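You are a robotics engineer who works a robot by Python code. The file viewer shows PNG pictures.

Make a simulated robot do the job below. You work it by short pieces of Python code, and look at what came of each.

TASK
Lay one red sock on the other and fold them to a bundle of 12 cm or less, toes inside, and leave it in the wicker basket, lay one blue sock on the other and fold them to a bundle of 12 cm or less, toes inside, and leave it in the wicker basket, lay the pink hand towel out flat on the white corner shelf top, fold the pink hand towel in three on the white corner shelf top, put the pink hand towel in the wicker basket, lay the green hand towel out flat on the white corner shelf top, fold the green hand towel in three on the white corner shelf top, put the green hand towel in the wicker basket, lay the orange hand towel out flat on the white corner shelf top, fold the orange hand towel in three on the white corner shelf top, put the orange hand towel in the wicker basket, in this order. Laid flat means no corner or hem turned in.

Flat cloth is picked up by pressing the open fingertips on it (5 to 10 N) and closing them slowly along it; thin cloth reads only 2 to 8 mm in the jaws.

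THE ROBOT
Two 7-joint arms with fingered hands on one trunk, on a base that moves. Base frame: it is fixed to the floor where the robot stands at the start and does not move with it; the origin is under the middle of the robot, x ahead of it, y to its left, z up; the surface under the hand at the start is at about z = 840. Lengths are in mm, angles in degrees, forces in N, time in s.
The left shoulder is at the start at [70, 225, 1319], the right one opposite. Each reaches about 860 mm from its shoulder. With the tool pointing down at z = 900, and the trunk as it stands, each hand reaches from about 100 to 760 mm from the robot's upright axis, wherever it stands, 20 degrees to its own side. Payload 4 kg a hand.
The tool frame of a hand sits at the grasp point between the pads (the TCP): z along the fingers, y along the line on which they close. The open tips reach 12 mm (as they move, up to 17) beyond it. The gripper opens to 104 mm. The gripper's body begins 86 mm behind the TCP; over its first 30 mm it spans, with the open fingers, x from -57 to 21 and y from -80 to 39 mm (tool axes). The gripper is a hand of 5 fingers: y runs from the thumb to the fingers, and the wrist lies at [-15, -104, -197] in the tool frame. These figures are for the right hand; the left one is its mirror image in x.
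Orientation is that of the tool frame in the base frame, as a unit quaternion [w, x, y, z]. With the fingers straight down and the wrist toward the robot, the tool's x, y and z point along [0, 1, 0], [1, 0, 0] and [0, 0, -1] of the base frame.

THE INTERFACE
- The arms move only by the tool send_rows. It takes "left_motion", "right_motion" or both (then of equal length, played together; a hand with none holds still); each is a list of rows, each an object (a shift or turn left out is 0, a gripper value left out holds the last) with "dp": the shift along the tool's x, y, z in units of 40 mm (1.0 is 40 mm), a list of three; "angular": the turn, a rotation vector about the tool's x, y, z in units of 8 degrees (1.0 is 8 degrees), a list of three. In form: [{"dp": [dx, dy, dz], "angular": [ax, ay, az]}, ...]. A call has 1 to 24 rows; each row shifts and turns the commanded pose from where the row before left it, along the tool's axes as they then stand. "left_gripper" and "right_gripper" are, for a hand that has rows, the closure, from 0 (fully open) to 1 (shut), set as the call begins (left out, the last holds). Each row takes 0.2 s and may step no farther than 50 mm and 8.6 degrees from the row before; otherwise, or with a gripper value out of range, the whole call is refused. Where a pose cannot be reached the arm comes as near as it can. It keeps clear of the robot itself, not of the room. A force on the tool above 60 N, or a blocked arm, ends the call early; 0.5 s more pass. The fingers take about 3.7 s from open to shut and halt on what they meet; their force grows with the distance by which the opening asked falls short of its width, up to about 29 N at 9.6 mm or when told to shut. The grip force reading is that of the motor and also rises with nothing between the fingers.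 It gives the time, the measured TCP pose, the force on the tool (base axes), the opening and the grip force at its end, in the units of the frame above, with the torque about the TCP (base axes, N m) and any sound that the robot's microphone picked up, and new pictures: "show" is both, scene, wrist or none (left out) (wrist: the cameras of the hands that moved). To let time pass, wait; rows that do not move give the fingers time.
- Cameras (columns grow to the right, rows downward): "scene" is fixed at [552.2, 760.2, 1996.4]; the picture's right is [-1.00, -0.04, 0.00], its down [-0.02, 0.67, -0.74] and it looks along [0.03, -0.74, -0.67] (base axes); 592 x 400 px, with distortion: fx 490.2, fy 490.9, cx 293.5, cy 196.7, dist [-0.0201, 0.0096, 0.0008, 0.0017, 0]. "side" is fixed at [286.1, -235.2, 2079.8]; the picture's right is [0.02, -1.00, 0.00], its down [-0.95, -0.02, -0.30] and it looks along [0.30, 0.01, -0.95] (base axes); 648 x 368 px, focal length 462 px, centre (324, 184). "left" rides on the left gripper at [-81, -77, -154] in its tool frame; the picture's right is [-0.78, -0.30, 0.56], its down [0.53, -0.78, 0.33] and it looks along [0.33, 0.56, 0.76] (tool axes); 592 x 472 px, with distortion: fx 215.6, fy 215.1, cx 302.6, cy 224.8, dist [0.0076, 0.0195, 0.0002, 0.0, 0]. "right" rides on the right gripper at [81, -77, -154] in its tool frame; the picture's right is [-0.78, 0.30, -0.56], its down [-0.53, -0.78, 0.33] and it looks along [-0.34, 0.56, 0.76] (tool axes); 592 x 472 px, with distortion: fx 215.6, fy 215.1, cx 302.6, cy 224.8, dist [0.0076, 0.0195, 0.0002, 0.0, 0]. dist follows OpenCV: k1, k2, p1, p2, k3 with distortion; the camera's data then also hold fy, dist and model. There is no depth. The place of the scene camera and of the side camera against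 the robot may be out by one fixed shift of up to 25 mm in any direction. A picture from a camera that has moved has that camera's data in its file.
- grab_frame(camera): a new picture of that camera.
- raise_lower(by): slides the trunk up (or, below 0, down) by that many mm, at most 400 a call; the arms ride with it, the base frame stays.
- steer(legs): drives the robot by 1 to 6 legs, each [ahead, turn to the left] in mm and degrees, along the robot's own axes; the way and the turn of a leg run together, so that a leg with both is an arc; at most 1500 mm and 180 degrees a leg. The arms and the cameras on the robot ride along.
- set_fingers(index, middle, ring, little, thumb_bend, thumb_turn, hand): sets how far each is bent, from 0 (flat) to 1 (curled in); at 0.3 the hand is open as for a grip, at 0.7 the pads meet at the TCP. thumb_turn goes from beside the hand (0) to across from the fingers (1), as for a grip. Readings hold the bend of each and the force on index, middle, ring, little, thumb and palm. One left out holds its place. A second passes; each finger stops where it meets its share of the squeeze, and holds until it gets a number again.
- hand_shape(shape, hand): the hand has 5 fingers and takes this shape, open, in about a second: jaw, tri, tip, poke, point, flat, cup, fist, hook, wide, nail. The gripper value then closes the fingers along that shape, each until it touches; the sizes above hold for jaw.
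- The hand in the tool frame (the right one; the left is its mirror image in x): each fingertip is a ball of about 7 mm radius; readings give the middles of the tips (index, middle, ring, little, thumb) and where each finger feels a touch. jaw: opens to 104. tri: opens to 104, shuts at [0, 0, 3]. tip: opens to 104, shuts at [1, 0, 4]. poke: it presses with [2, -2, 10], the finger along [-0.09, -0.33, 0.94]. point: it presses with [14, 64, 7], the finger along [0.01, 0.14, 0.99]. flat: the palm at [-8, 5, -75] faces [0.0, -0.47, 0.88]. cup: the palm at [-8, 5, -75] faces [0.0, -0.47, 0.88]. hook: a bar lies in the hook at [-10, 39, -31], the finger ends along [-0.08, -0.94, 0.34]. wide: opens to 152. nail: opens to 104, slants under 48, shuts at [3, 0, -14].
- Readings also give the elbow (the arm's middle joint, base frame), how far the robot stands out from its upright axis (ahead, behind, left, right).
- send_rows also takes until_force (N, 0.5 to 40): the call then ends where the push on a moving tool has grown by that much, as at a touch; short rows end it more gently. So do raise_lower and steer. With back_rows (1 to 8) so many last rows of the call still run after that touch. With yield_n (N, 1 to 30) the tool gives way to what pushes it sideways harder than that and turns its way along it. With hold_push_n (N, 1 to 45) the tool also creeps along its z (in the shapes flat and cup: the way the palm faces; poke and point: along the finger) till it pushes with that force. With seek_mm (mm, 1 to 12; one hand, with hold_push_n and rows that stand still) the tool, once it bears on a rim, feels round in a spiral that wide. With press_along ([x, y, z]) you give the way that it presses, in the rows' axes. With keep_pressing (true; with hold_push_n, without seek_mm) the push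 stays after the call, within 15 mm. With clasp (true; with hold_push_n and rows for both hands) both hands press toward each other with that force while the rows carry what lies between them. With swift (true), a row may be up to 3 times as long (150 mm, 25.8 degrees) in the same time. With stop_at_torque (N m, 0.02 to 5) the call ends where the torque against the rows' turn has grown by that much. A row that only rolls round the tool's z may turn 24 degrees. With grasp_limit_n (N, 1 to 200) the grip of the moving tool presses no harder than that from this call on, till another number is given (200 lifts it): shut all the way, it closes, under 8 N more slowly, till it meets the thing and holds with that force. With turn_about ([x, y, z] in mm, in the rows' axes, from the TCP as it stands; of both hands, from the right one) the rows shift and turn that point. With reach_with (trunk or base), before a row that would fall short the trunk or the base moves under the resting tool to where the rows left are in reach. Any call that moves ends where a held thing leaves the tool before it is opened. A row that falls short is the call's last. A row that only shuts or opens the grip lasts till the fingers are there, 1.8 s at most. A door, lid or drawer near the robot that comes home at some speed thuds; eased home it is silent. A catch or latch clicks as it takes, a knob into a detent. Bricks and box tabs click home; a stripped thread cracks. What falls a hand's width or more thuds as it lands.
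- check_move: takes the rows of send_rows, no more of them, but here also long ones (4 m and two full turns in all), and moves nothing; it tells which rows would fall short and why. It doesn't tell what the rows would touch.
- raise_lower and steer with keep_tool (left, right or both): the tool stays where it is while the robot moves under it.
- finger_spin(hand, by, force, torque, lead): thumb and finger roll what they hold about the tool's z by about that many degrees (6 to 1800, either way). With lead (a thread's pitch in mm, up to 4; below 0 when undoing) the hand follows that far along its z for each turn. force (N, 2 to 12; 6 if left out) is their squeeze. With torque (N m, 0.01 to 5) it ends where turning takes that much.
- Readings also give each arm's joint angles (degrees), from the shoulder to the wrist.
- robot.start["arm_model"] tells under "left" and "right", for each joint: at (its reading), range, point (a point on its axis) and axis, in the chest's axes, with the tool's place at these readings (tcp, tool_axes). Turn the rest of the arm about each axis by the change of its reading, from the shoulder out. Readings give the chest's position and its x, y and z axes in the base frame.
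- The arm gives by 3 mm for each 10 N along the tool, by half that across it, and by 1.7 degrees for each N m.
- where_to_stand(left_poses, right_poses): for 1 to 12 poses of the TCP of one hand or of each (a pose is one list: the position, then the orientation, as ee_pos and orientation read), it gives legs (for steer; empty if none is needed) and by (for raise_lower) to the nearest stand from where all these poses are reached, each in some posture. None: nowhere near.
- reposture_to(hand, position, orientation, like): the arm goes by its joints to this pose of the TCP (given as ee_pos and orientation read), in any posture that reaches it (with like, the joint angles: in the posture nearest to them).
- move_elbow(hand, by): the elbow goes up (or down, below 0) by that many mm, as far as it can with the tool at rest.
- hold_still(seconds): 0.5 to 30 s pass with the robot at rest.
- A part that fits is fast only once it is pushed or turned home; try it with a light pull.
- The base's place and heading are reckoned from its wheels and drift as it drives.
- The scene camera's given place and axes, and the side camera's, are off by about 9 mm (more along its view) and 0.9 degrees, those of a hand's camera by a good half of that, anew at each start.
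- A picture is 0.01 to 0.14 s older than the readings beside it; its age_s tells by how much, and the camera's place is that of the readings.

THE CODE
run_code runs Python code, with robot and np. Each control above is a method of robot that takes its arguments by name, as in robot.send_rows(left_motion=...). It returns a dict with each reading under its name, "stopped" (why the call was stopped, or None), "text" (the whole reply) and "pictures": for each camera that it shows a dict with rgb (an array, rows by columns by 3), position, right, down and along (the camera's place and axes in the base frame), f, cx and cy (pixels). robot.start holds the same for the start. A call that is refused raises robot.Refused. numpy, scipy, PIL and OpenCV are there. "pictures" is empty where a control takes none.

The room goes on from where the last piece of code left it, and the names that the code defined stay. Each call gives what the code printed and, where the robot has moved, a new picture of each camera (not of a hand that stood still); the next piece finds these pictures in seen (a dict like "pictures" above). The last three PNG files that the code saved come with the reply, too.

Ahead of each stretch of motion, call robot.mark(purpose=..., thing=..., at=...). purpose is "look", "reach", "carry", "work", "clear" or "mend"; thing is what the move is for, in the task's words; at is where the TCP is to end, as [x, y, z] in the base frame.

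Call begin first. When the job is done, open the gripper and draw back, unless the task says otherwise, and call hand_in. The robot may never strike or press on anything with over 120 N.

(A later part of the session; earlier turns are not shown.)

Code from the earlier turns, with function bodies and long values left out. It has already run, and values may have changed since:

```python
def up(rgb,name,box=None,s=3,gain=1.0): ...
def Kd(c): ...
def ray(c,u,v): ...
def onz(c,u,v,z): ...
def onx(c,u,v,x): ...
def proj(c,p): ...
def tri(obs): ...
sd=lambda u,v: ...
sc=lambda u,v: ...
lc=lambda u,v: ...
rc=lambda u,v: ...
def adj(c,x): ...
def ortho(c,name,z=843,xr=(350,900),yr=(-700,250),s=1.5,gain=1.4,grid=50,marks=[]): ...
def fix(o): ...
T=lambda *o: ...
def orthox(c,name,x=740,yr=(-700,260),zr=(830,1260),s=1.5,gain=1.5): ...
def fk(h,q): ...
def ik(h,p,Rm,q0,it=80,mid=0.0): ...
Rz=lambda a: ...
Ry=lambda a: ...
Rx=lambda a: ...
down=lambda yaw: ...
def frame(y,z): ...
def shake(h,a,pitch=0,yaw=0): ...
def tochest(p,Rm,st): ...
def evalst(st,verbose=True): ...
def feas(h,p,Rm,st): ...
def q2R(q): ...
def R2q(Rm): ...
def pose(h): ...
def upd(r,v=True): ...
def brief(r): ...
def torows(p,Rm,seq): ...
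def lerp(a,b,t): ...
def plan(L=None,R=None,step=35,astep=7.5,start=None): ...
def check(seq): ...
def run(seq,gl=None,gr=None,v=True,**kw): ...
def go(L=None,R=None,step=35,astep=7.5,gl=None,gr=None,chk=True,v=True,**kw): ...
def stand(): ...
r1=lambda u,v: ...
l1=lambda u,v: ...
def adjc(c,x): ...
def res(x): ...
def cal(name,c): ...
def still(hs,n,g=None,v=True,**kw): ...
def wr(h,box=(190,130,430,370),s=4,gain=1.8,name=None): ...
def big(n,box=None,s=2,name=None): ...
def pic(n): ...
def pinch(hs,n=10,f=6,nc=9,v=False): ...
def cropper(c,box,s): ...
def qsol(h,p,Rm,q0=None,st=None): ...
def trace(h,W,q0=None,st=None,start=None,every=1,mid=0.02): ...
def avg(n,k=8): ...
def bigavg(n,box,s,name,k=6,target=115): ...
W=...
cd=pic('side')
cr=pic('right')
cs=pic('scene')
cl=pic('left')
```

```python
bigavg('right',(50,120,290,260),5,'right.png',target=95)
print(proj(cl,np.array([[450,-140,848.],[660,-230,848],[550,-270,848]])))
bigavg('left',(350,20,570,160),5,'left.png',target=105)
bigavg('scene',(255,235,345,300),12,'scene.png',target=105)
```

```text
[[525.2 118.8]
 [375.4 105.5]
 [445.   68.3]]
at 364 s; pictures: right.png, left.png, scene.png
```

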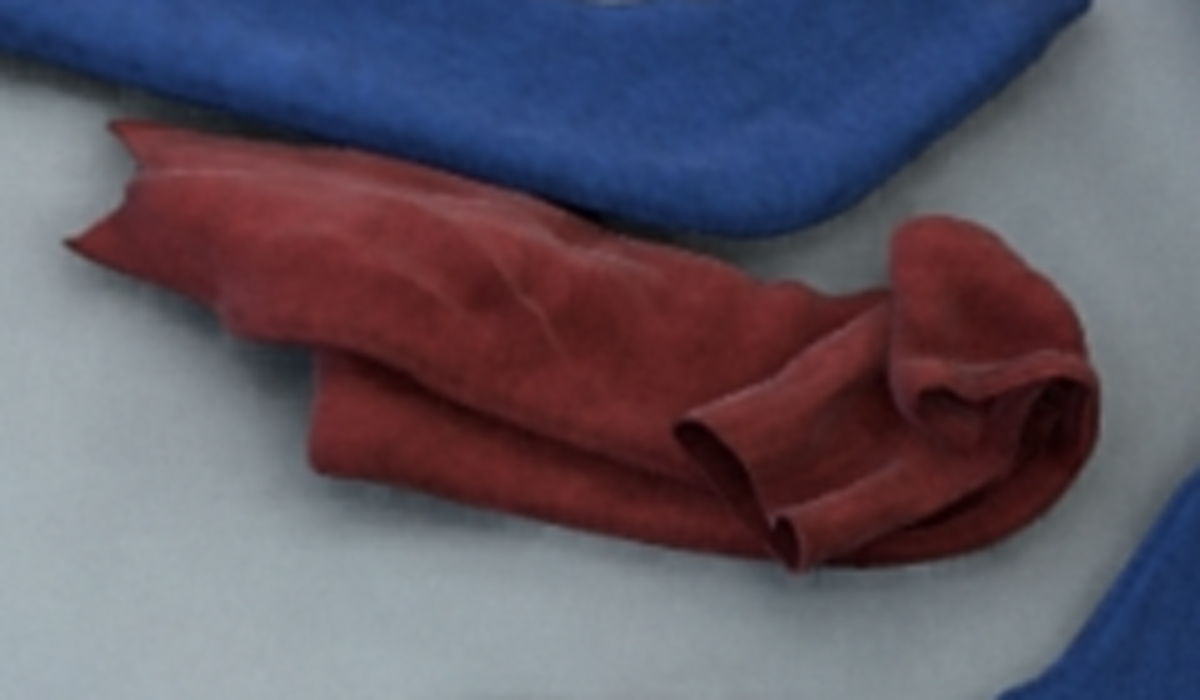

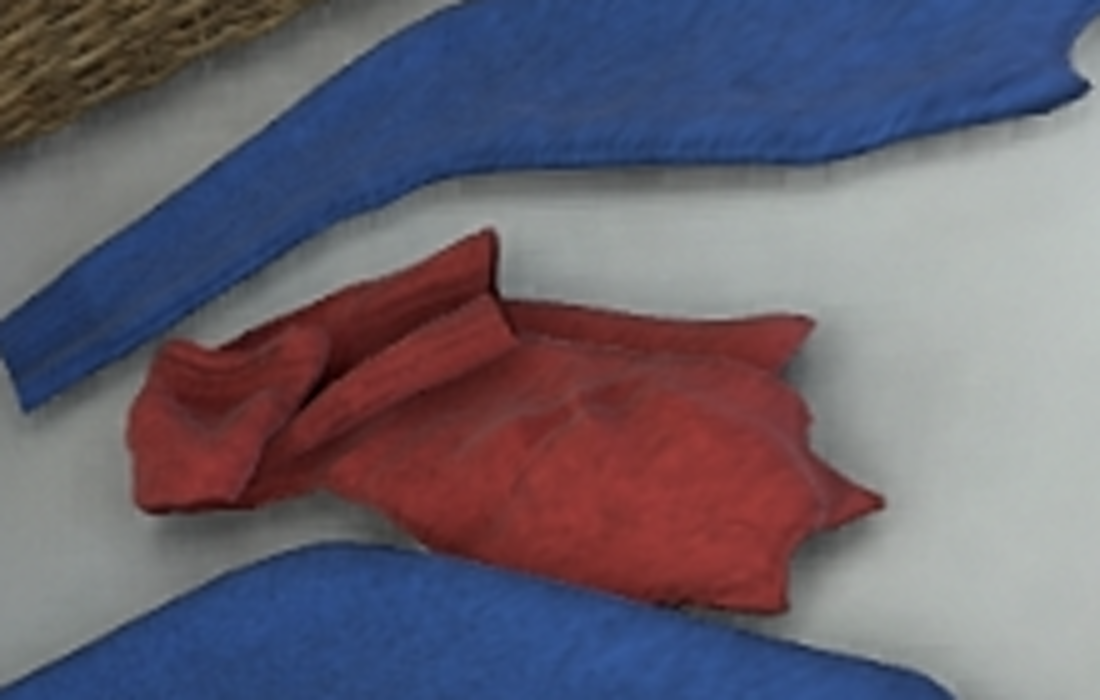

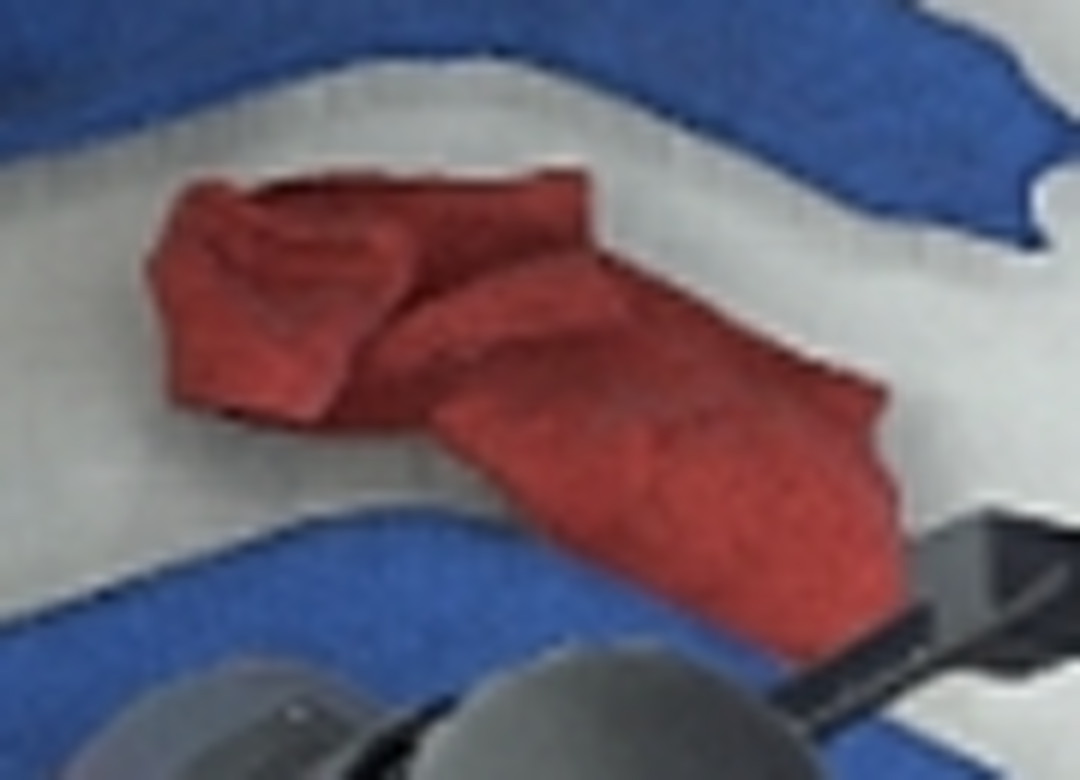

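```python
robot.mark(purpose='mend',thing='red socks',at=[531,-181,860])
Rt=down(-32)
W=[((535,-215,935),down(-15)),((527,-179,895),Rt),((530,-180,872),Rt)]
trace('right',W)
r=go(R=W,step=[35,20,10],gr=.70,v=False)
r=pinch(['right'],n=9,f=7,nc=9,v=True)
wr('right',(170,150,400,380),4);bigavg('left',(350,20,570,160),5,'left.png',target=105)
```

```text
[ 535 -215  935] [ 67  24 -85 116  33 -91  84] err 0 elb [ 310 -489 1115] wr [ 431 -203 1132] cam [ 482 -117 1089]
[ 527 -179  895] [  59   13  -86  109   24 -105   99] err 0 elb [ 327 -428 1067] wr [ 431 -137 1092] cam [ 505  -70 1049]
[ 530 -180  872] [  54   13  -84  107   18 -103   95] err 0 elb [ 312 -422 1042] wr [ 434 -138 1069] cam [ 508  -71 1026]
check: every row is in reach
pressed [([529.9, -179.5, 854.6], [-2.9, -2.8, 7.9])]
t 373.1 stopped: None | base [90.2, -46.1, -19.6] chest z 1232.2
  left [ 589.5  120.6 1030.7] z [-0.0, 0.0, -1.0] y [0.65, -0.76, -0.0] F [0.7, 2.0, -1.5] gap 31.8 gF 0.0 ff [0.1, 0.1, 0.1, 0.0, 0.0, 0.0]
     q [46.5, 94.1, -49.0, 129.9, 85.5, -49.7, 8.5] elb [346.1, 456.0, 1248.0]
  right [ 529.9 -179.4  854.8] z [0.0, 0.0, -1.0] y [0.85, -0.53, 0.0] F [-3.5, -2.1, 7.2] gap 0.0 gF 29.5 ff [0.1, 0.0, 0.1, 0.0, 0.0, 0.0]
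     q [63.8, 13.7, -96.6, 105.7, 26.4, -96.2, 106.7] elb [338.0, -431.0, 1086.0]
   ["right joints allow a turn about the tool's z of: [80.0, -80.0]"]
shut [([6.8, 3.6, 5.1], [-10.0, 4.7, 3.2], [0.5, -8.3, 2.8])]
at 373 s; pictures: scene, right, side, right.png, left.png
```

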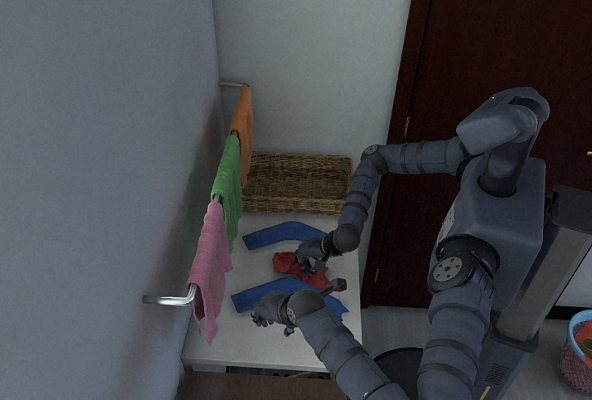

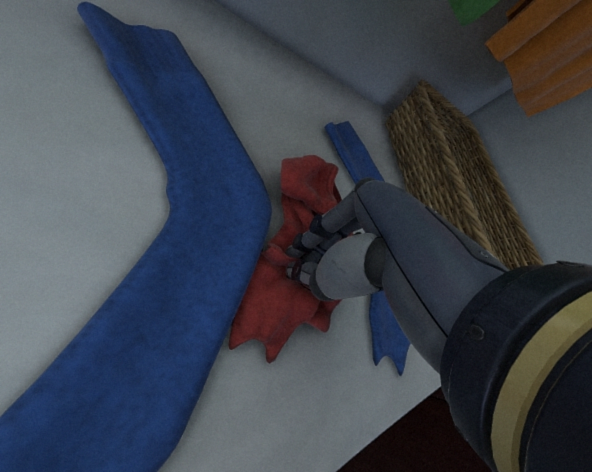

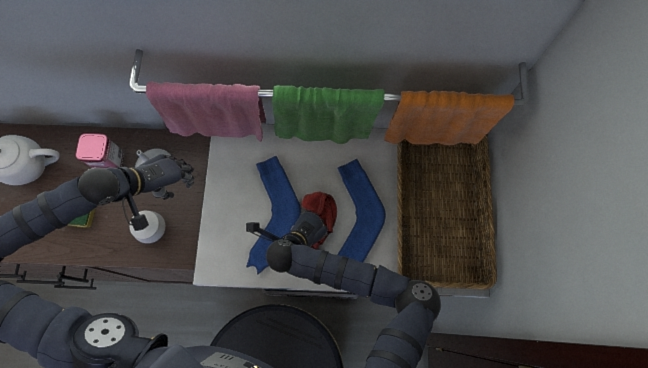

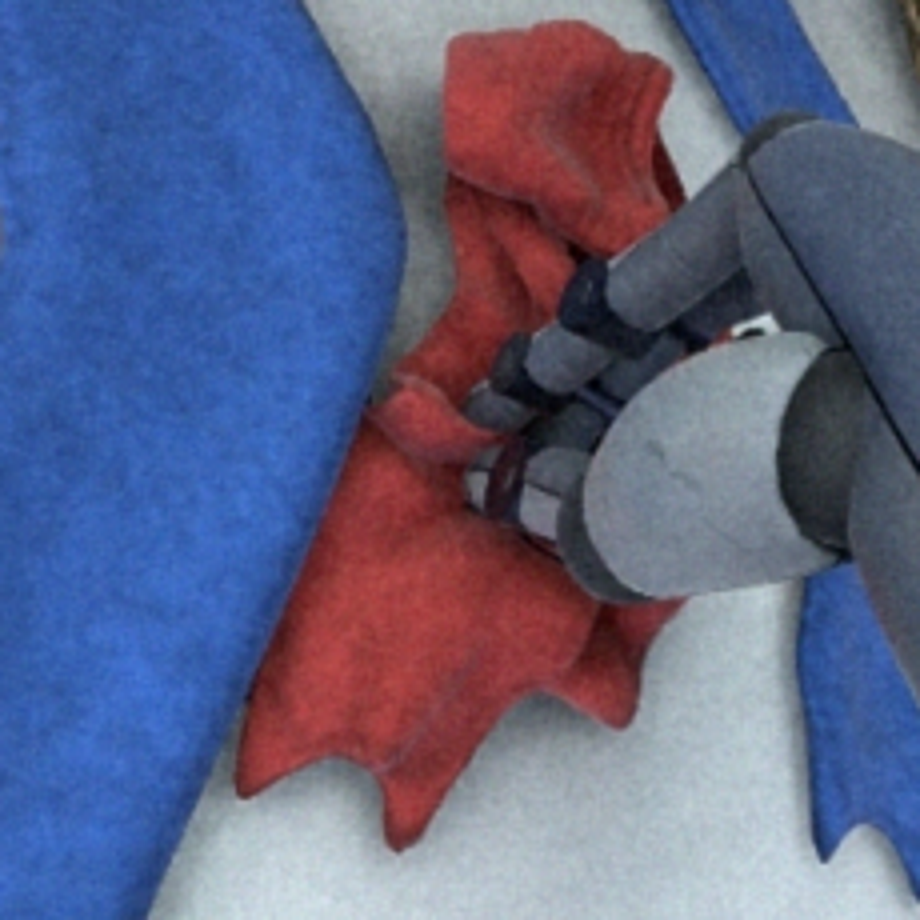

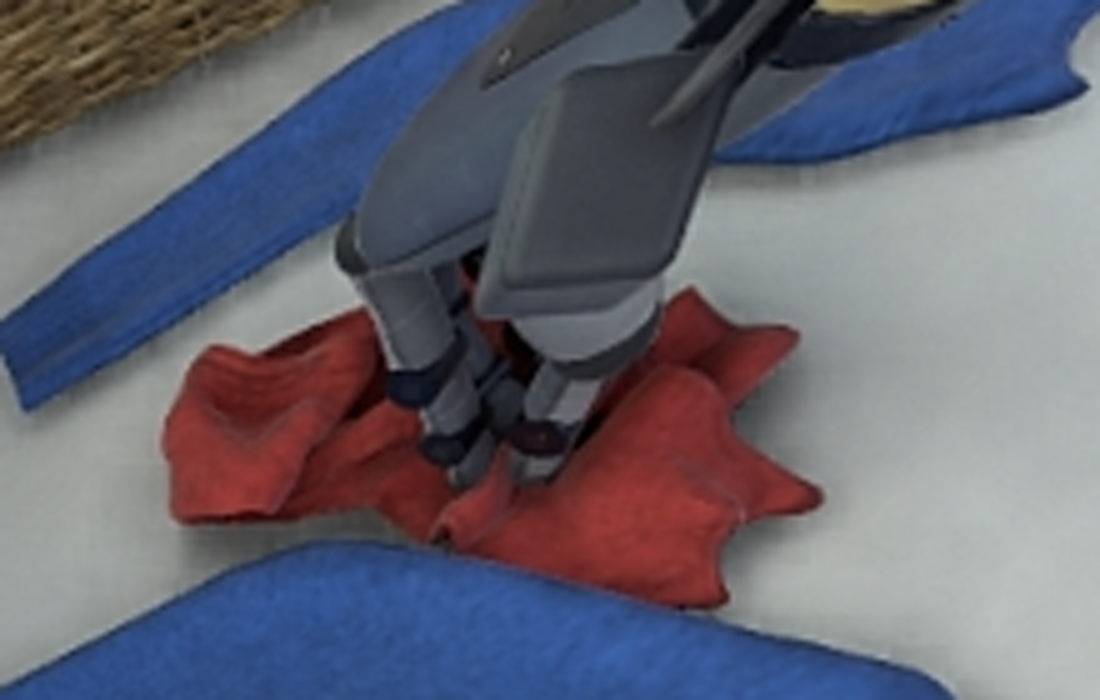

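```python
robot.mark(purpose='mend',thing='red socks',at=[440,-192,1130])
W=[((533,-182,885),Rt),((545,-192,990),Ry(-5)@down(-15)),((510,-195,1110),Ry(-5)@down(0)),((440,-192,1135),Ry(2)@down(5))]
trace('right',W)
r=go(R=W,step=[10,22,25,18])
wr('right',(60,130,400,470),3);bigavg('scene',(280,150,380,270),8,'scene.png',k=2);bigavg('left',(372,0,592,160),5,'left.png',target=105,k=2)
```

```text
[ 533 -182  885] [  59   13  -86  107   23 -102   98] err 0 elb [ 325 -429 1065] wr [ 437 -140 1082] cam [ 511  -73 1039]
[ 545 -192  990] [ 70  20 -81 119  32 -97  84] err 0 elb [ 330 -471 1126] wr [ 424 -180 1177] cam [ 478  -94 1139]
[ 510 -195 1110] [ 91  27 -77 127  57 -91  77] err 0 elb [ 321 -508 1241] wr [ 389 -210 1297] cam [ 420 -114 1257]
[ 440 -192 1135] [104  31 -80 133  76 -87  79] err 0 elb [ 296 -522 1306] wr [ 345 -216 1335] cam [ 362 -118 1292]
check: every row is in reach
t 377.6 stopped: None | base [90.2, -46.1, -19.6] chest z 1231.3
  left [ 590.2  120.4 1030.3] z [-0.0, 0.0, -1.0] y [0.65, -0.76, -0.0] F [0.6, 0.2, 0.2] gap 31.8 gF 0.1 ff [0.0, 0.0, 0.0, 0.0, 0.0, 0.1]
     q [46.5, 94.1, -48.9, 129.9, 85.6, -49.8, 8.5] elb [346.0, 456.0, 1247.0]
  right [ 441.1 -191.8 1131.6] z [-0.04, -0.0, -1.0] y [1.0, 0.09, -0.04] F [-2.1, -1.1, -2.1] gap 0.0 gF 29.0 ff [0.1, 0.1, 0.1, 0.0, 0.0, 0.0]
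     q [91.8, 28.8, -68.6, 133.8, 72.0, -98.1, 75.9] elb [316.0, -513.0, 1248.0]
   ["right joints allow a turn about the tool's z of: [140.0, -230.0]"]
at 381 s; pictures: scene, right, side, right.png, scene.png, left.png
```

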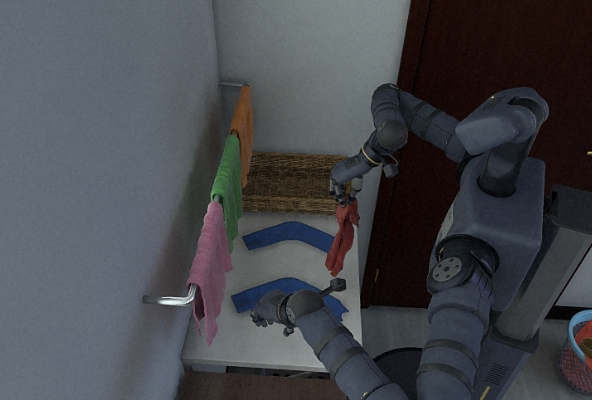

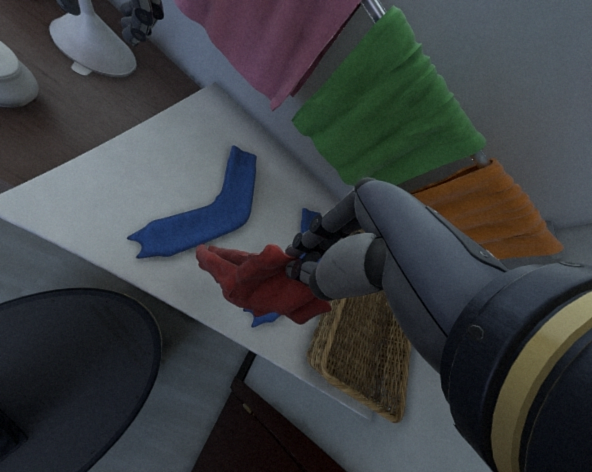

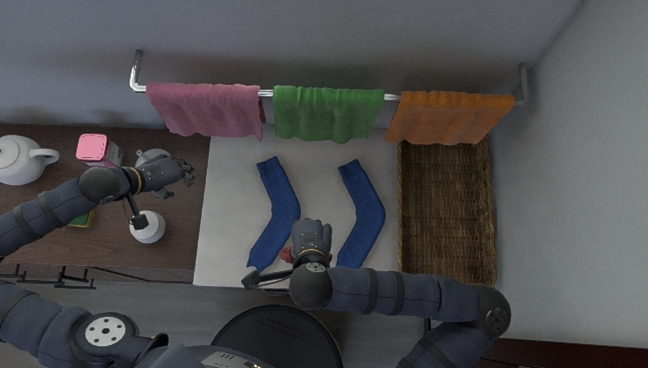

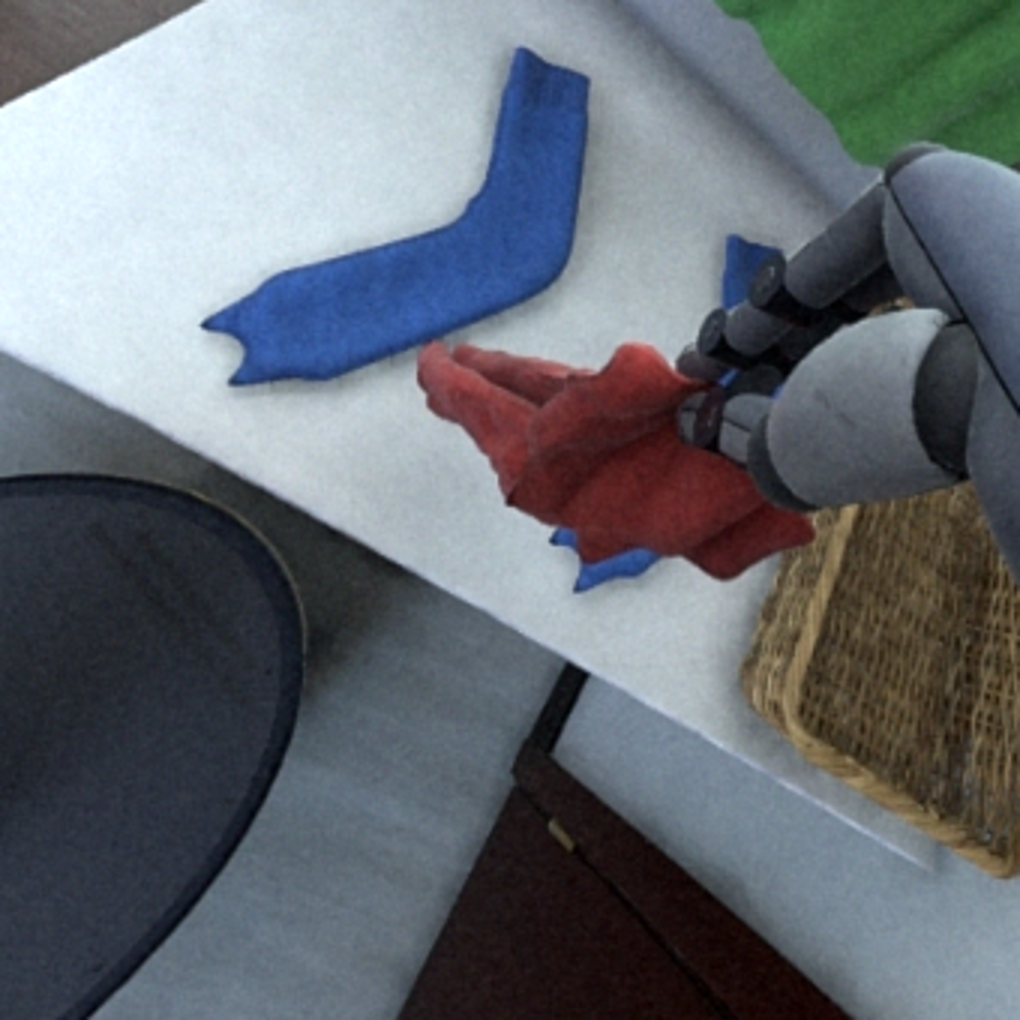

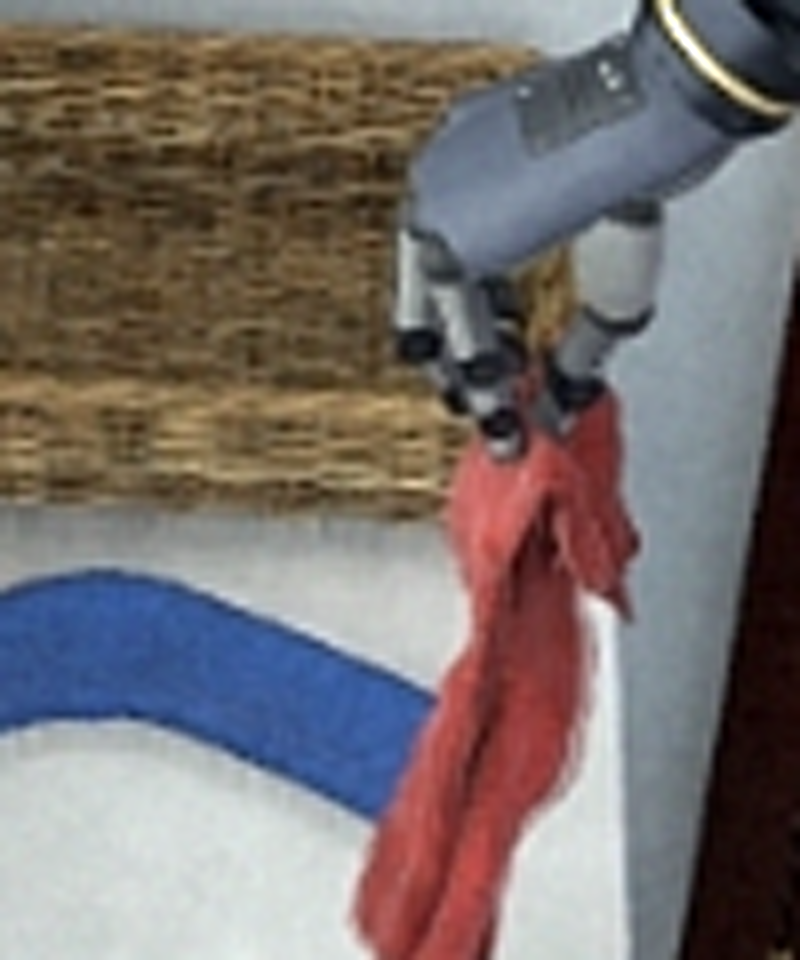

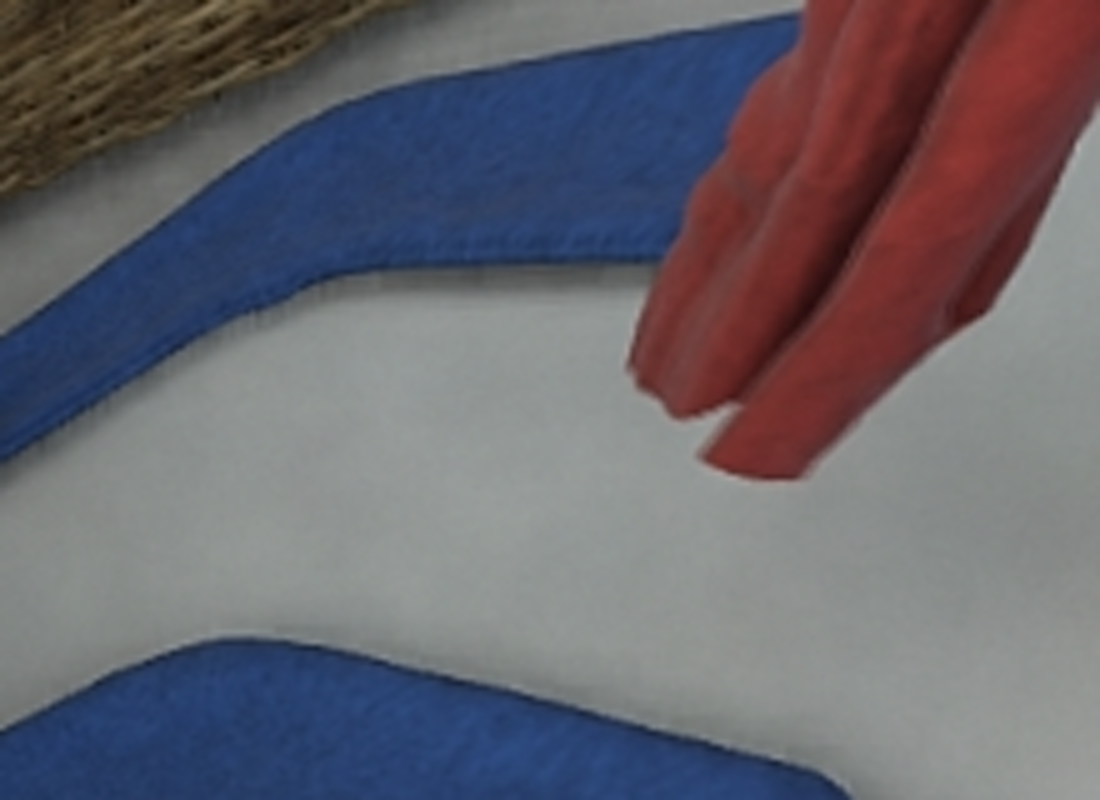

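```python
cd=pic('side');cr=pic('right');cs=pic('scene');cl=pic('left')
bigavg('scene',(305,185,375,290),9,'scene.png',k=4);bigavg('left',(472,0,592,120),8,'left.png',target=105,k=3);bigavg('right',(185,225,285,325),9,'right.png',k=3)
print(tri([(cl,372+700/5,460/5),(cr,60+435/3,130+343/3)]),tri([(cl,372+680/5,415/5),(cr,60+458/3,130+347/3)]),tri([(cl,372+800/5,478/5),(cr,60+420/3,130+375/3)]))
```

```text
(array([ 469.8, -126. ,  912.8]), [0.1, 0.1]) (array([ 474.1, -136.8,  915.8]), [0.0, 0.0]) (array([ 454.1, -130.3,  896.7]), [1.2, 1.2])
at 381 s; pictures: scene.png, left.png, right.png
```

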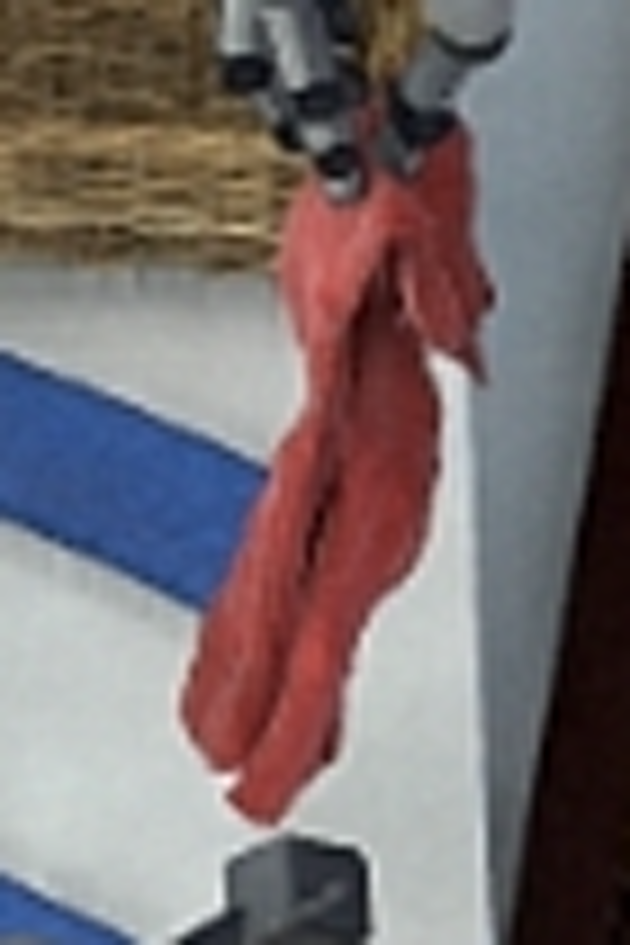

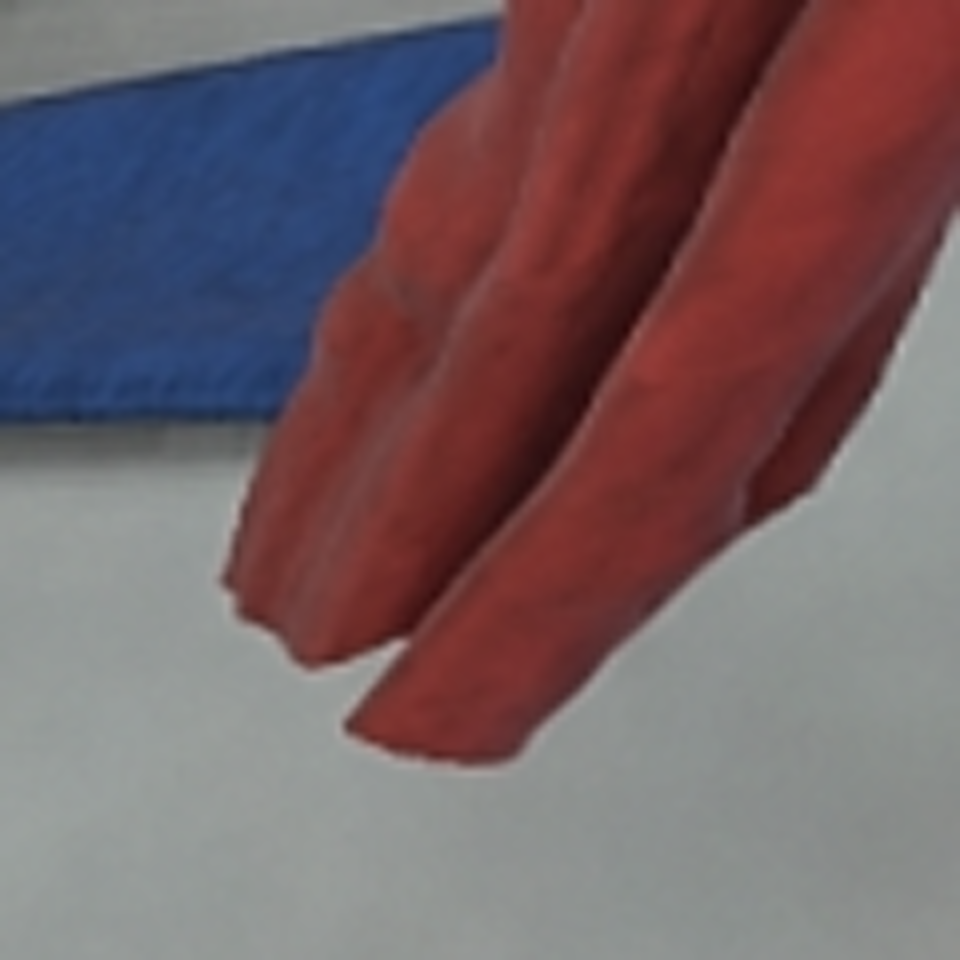

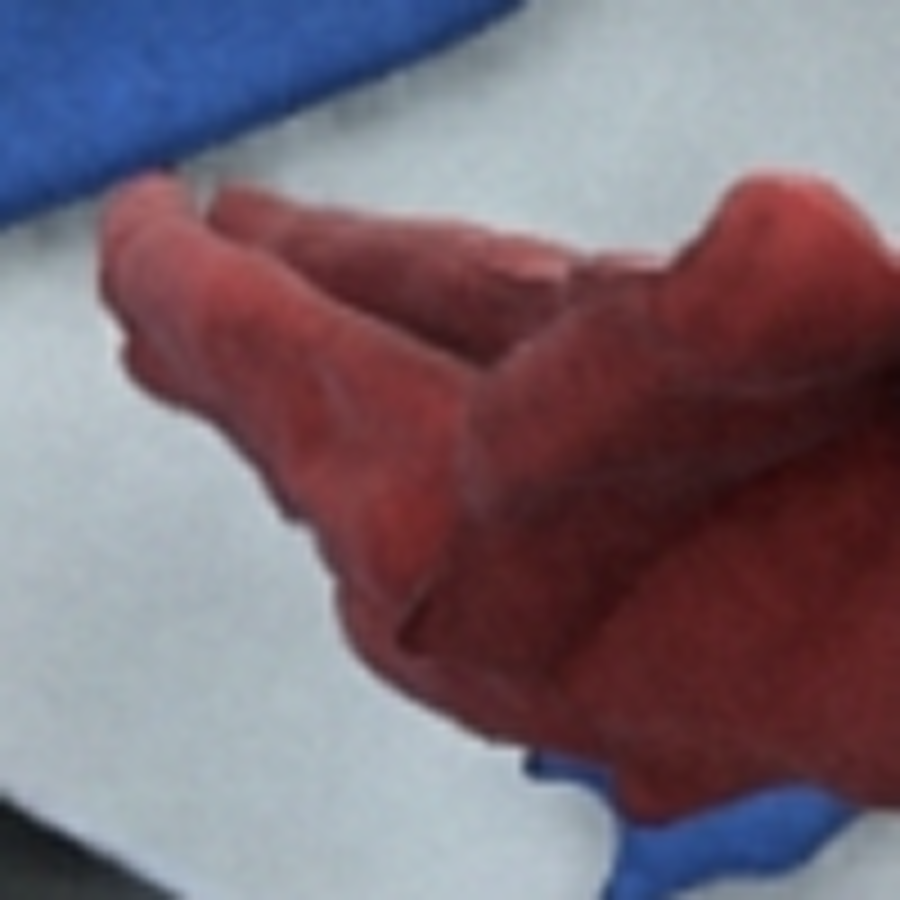

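```python
robot.mark(purpose='work',thing='red socks',at=[668,-198,872])
W=[((402,-195,1118),Ry(12)@down(12)),((455,-198,1078),Ry(6)@down(12)),((500,-202,1030),Ry(0)@down(12)),((580,-208,955),Ry(-5)@down(14)),((635,-206,905),Ry(-8)@down(20)),((668,-198,876),Ry(-8)@down(25))]
trace('right',W)
r=go(R=W,step=[14,14,16,20,18,14])
cd=pic('side');cr=pic('right');cs=pic('scene');cl=pic('left')
ortho(cl,'o1.png',z=848,xr=(380,780),yr=(-350,-50),s=2.5,gain=1.4,grid=50)
wr('right',(130,170,400,470),3);bigavg('scene',(240,225,360,300),9,'scene.png',target=105,k=2)
```

```text
[ 402 -195 1118] [102  34 -79 134  87 -85  71] err 0 elb [ 285 -534 1294] wr [ 347 -231 1331] cam [ 344 -132 1288]
[ 455 -198 1078] [ 97  34 -86 130  72 -79  68] err 0 elb [ 292 -533 1268] wr [ 378 -234 1284] cam [ 379 -135 1241]
[ 500 -202 1030] [ 87  33 -88 127  55 -75  66] err 0 elb [ 297 -531 1217] wr [ 401 -238 1227] cam [ 408 -139 1184]
[ 580 -208  955] [ 72  29 -85 111  40 -65  54] err 0 elb [ 300 -511 1140] wr [ 466 -248 1143] cam [ 473 -148 1100]
[ 635 -206  905] [ 62  24 -79  96  37 -55  38] err 0 elb [ 302 -482 1089] wr [ 516 -256 1087] cam [ 514 -156 1044]
[ 668 -198  876] [ 58  18 -75  84  40 -50  23] err 0 elb [ 311 -451 1066] wr [ 554 -256 1059] cam [ 544 -157 1014]
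check: every row is in reach
t 387.3 stopped: None | base [90.2, -46.1, -19.6] chest z 1233.0
  left [ 590.7  120.5 1029.9] z [-0.0, 0.0, -1.0] y [0.65, -0.76, -0.0] F [0.3, -1.0, 0.4] gap 31.8 gF 0.1 ff [0.0, 0.0, 0.1, 0.1, 0.1, 0.0]
     q [46.4, 94.1, -49.1, 129.9, 85.3, -49.5, 8.6] elb [347.0, 456.0, 1248.0]
  right [ 668.6 -197.5  877. ] z [0.14, -0.0, -0.99] y [0.9, 0.43, 0.13] F [-3.5, -3.8, 1.2] gap 0.0 gF 29.2 ff [0.1, 0.1, 0.1, 0.1, 0.1, 0.0]
     q [68.0, 19.7, -89.6, 84.3, 44.1, -42.5, 33.1] elb [330.0, -464.0, 1114.0]
   ["right joints allow a turn about the tool's z of: [120.0, -20.0]"]
at 387 s; pictures: scene, right, side, o1.png, right.png, scene.png
```

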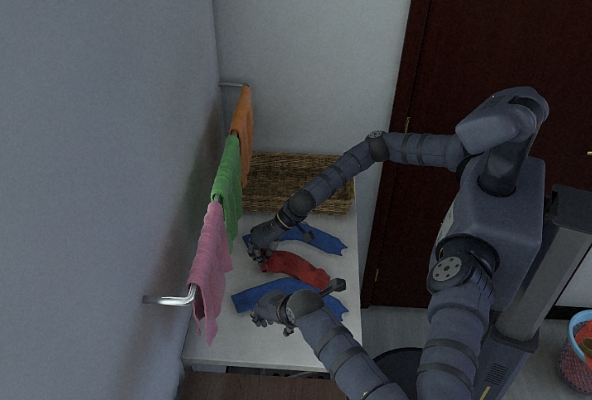

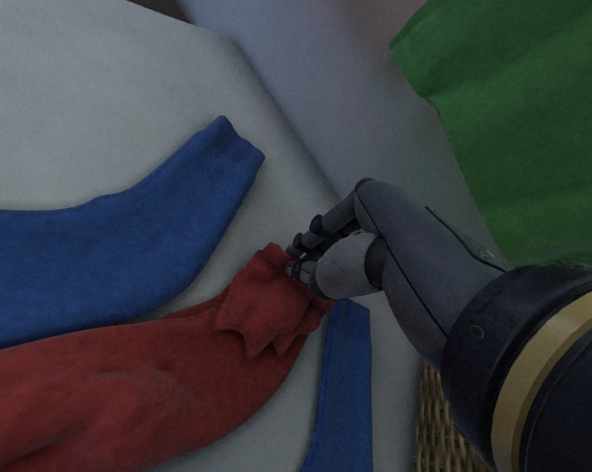

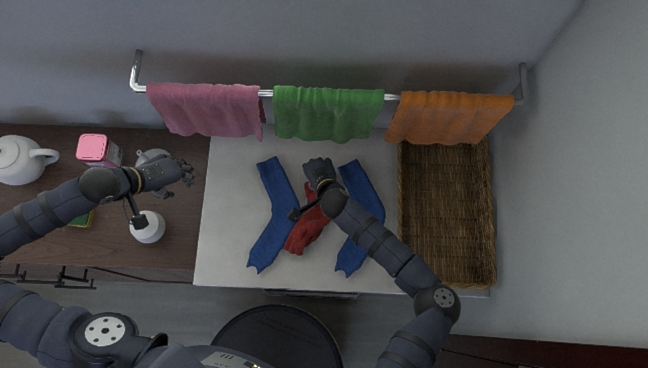

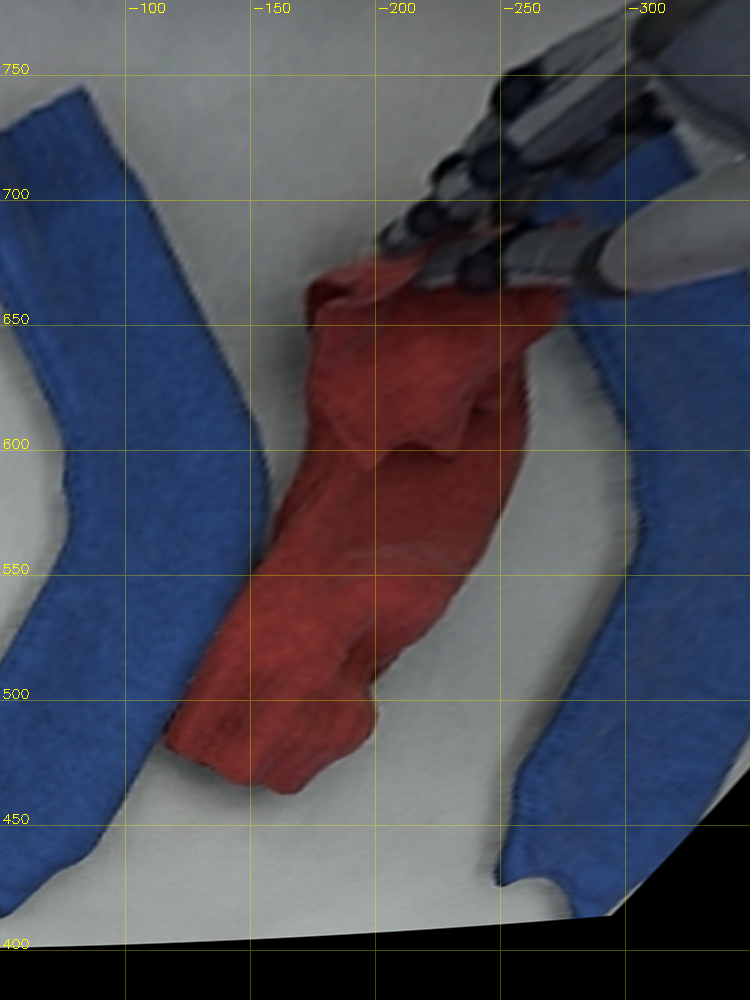

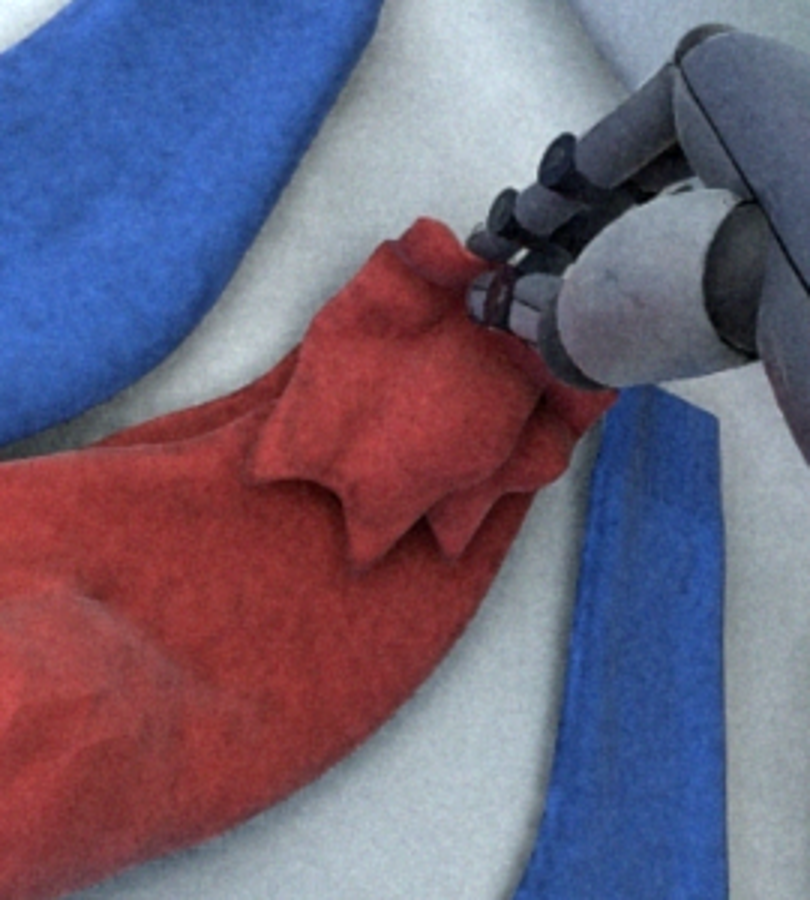

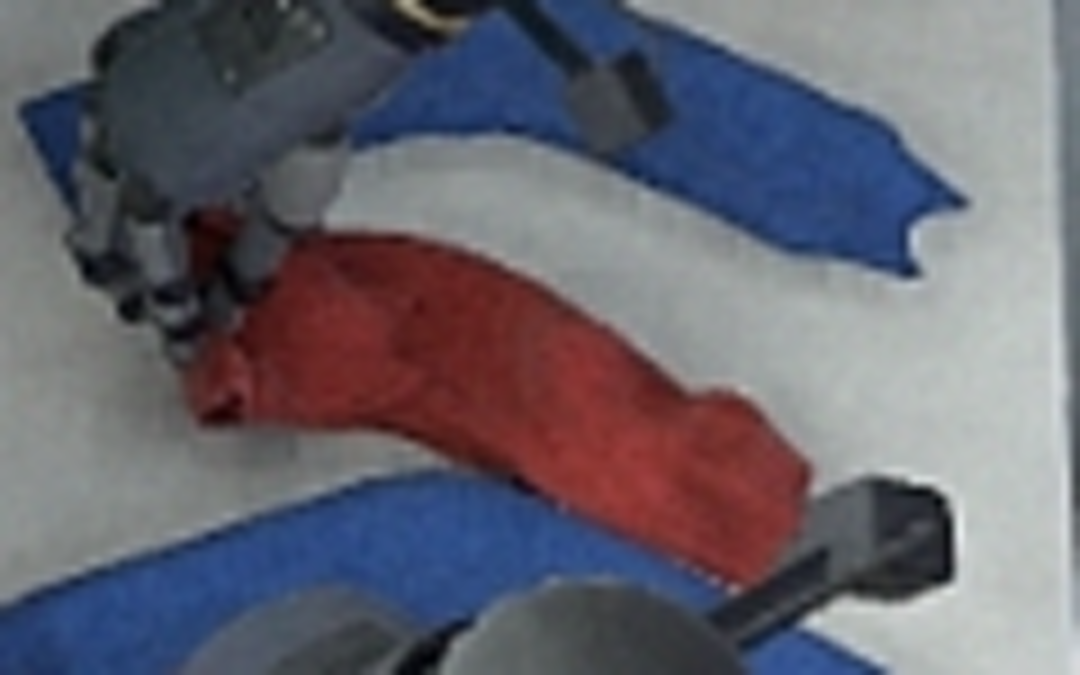

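```python
r=go(R=[((672,-195,865),None)],step=6,v=False)
robot.mark(purpose='clear',thing='red socks',at=[500,-215,960])
r=still(['right'],5,0.66,v=False)
r=go(R=[((682,-191,880),None),((680,-192,920),None),((600,-235,965),down(20)),((520,-270,965),down(20))],step=[8,14,30,30])
cd=pic('side');cr=pic('right');cs=pic('scene');cl=pic('left')
ortho(cl,'o1.png',z=848,xr=(400,750),yr=(-330,-70),s=3,gain=1.4,grid=50)
ortho(cr,'o2.png',z=848,xr=(400,750),yr=(-330,-70),s=3,gain=1.8,grid=50)
bigavg('right',(20,120,330,340),4,'right.png',target=95)
```

```text
check: every row is in reach
check: every row is in reach
t 393.4 stopped: None | base [90.2, -46.1, -19.6] chest z 1231.7
  left [ 590.6  120.3 1030. ] z [-0.0, 0.0, -1.0] y [0.65, -0.76, -0.0] F [1.3, -0.5, 1.6] gap 31.8 gF 0.1 ff [0.1, 0.0, 0.0, 0.0, 0.0, 0.1]
     q [46.5, 94.1, -49.0, 129.9, 85.6, -49.7, 8.5] elb [346.0, 456.0, 1247.0]
  right [ 519.7 -269.2  965.1] z [-0.0, -0.0, -1.0] y [0.94, 0.34, -0.0] F [-1.5, -0.3, -0.4] gap 36.9 gF 0.0 ff [0.0, 0.0, 0.1, 0.0, 0.0, 0.0]
     q [75.2, 44.7, -86.3, 120.6, 53.4, -60.6, 42.6] elb [237.0, -564.0, 1170.0]
   ["right joints allow a turn about the tool's z of: [130.0, -200.0]"]
at 393 s; pictures: scene, right, side, o1.png, o2.png, right.png
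```

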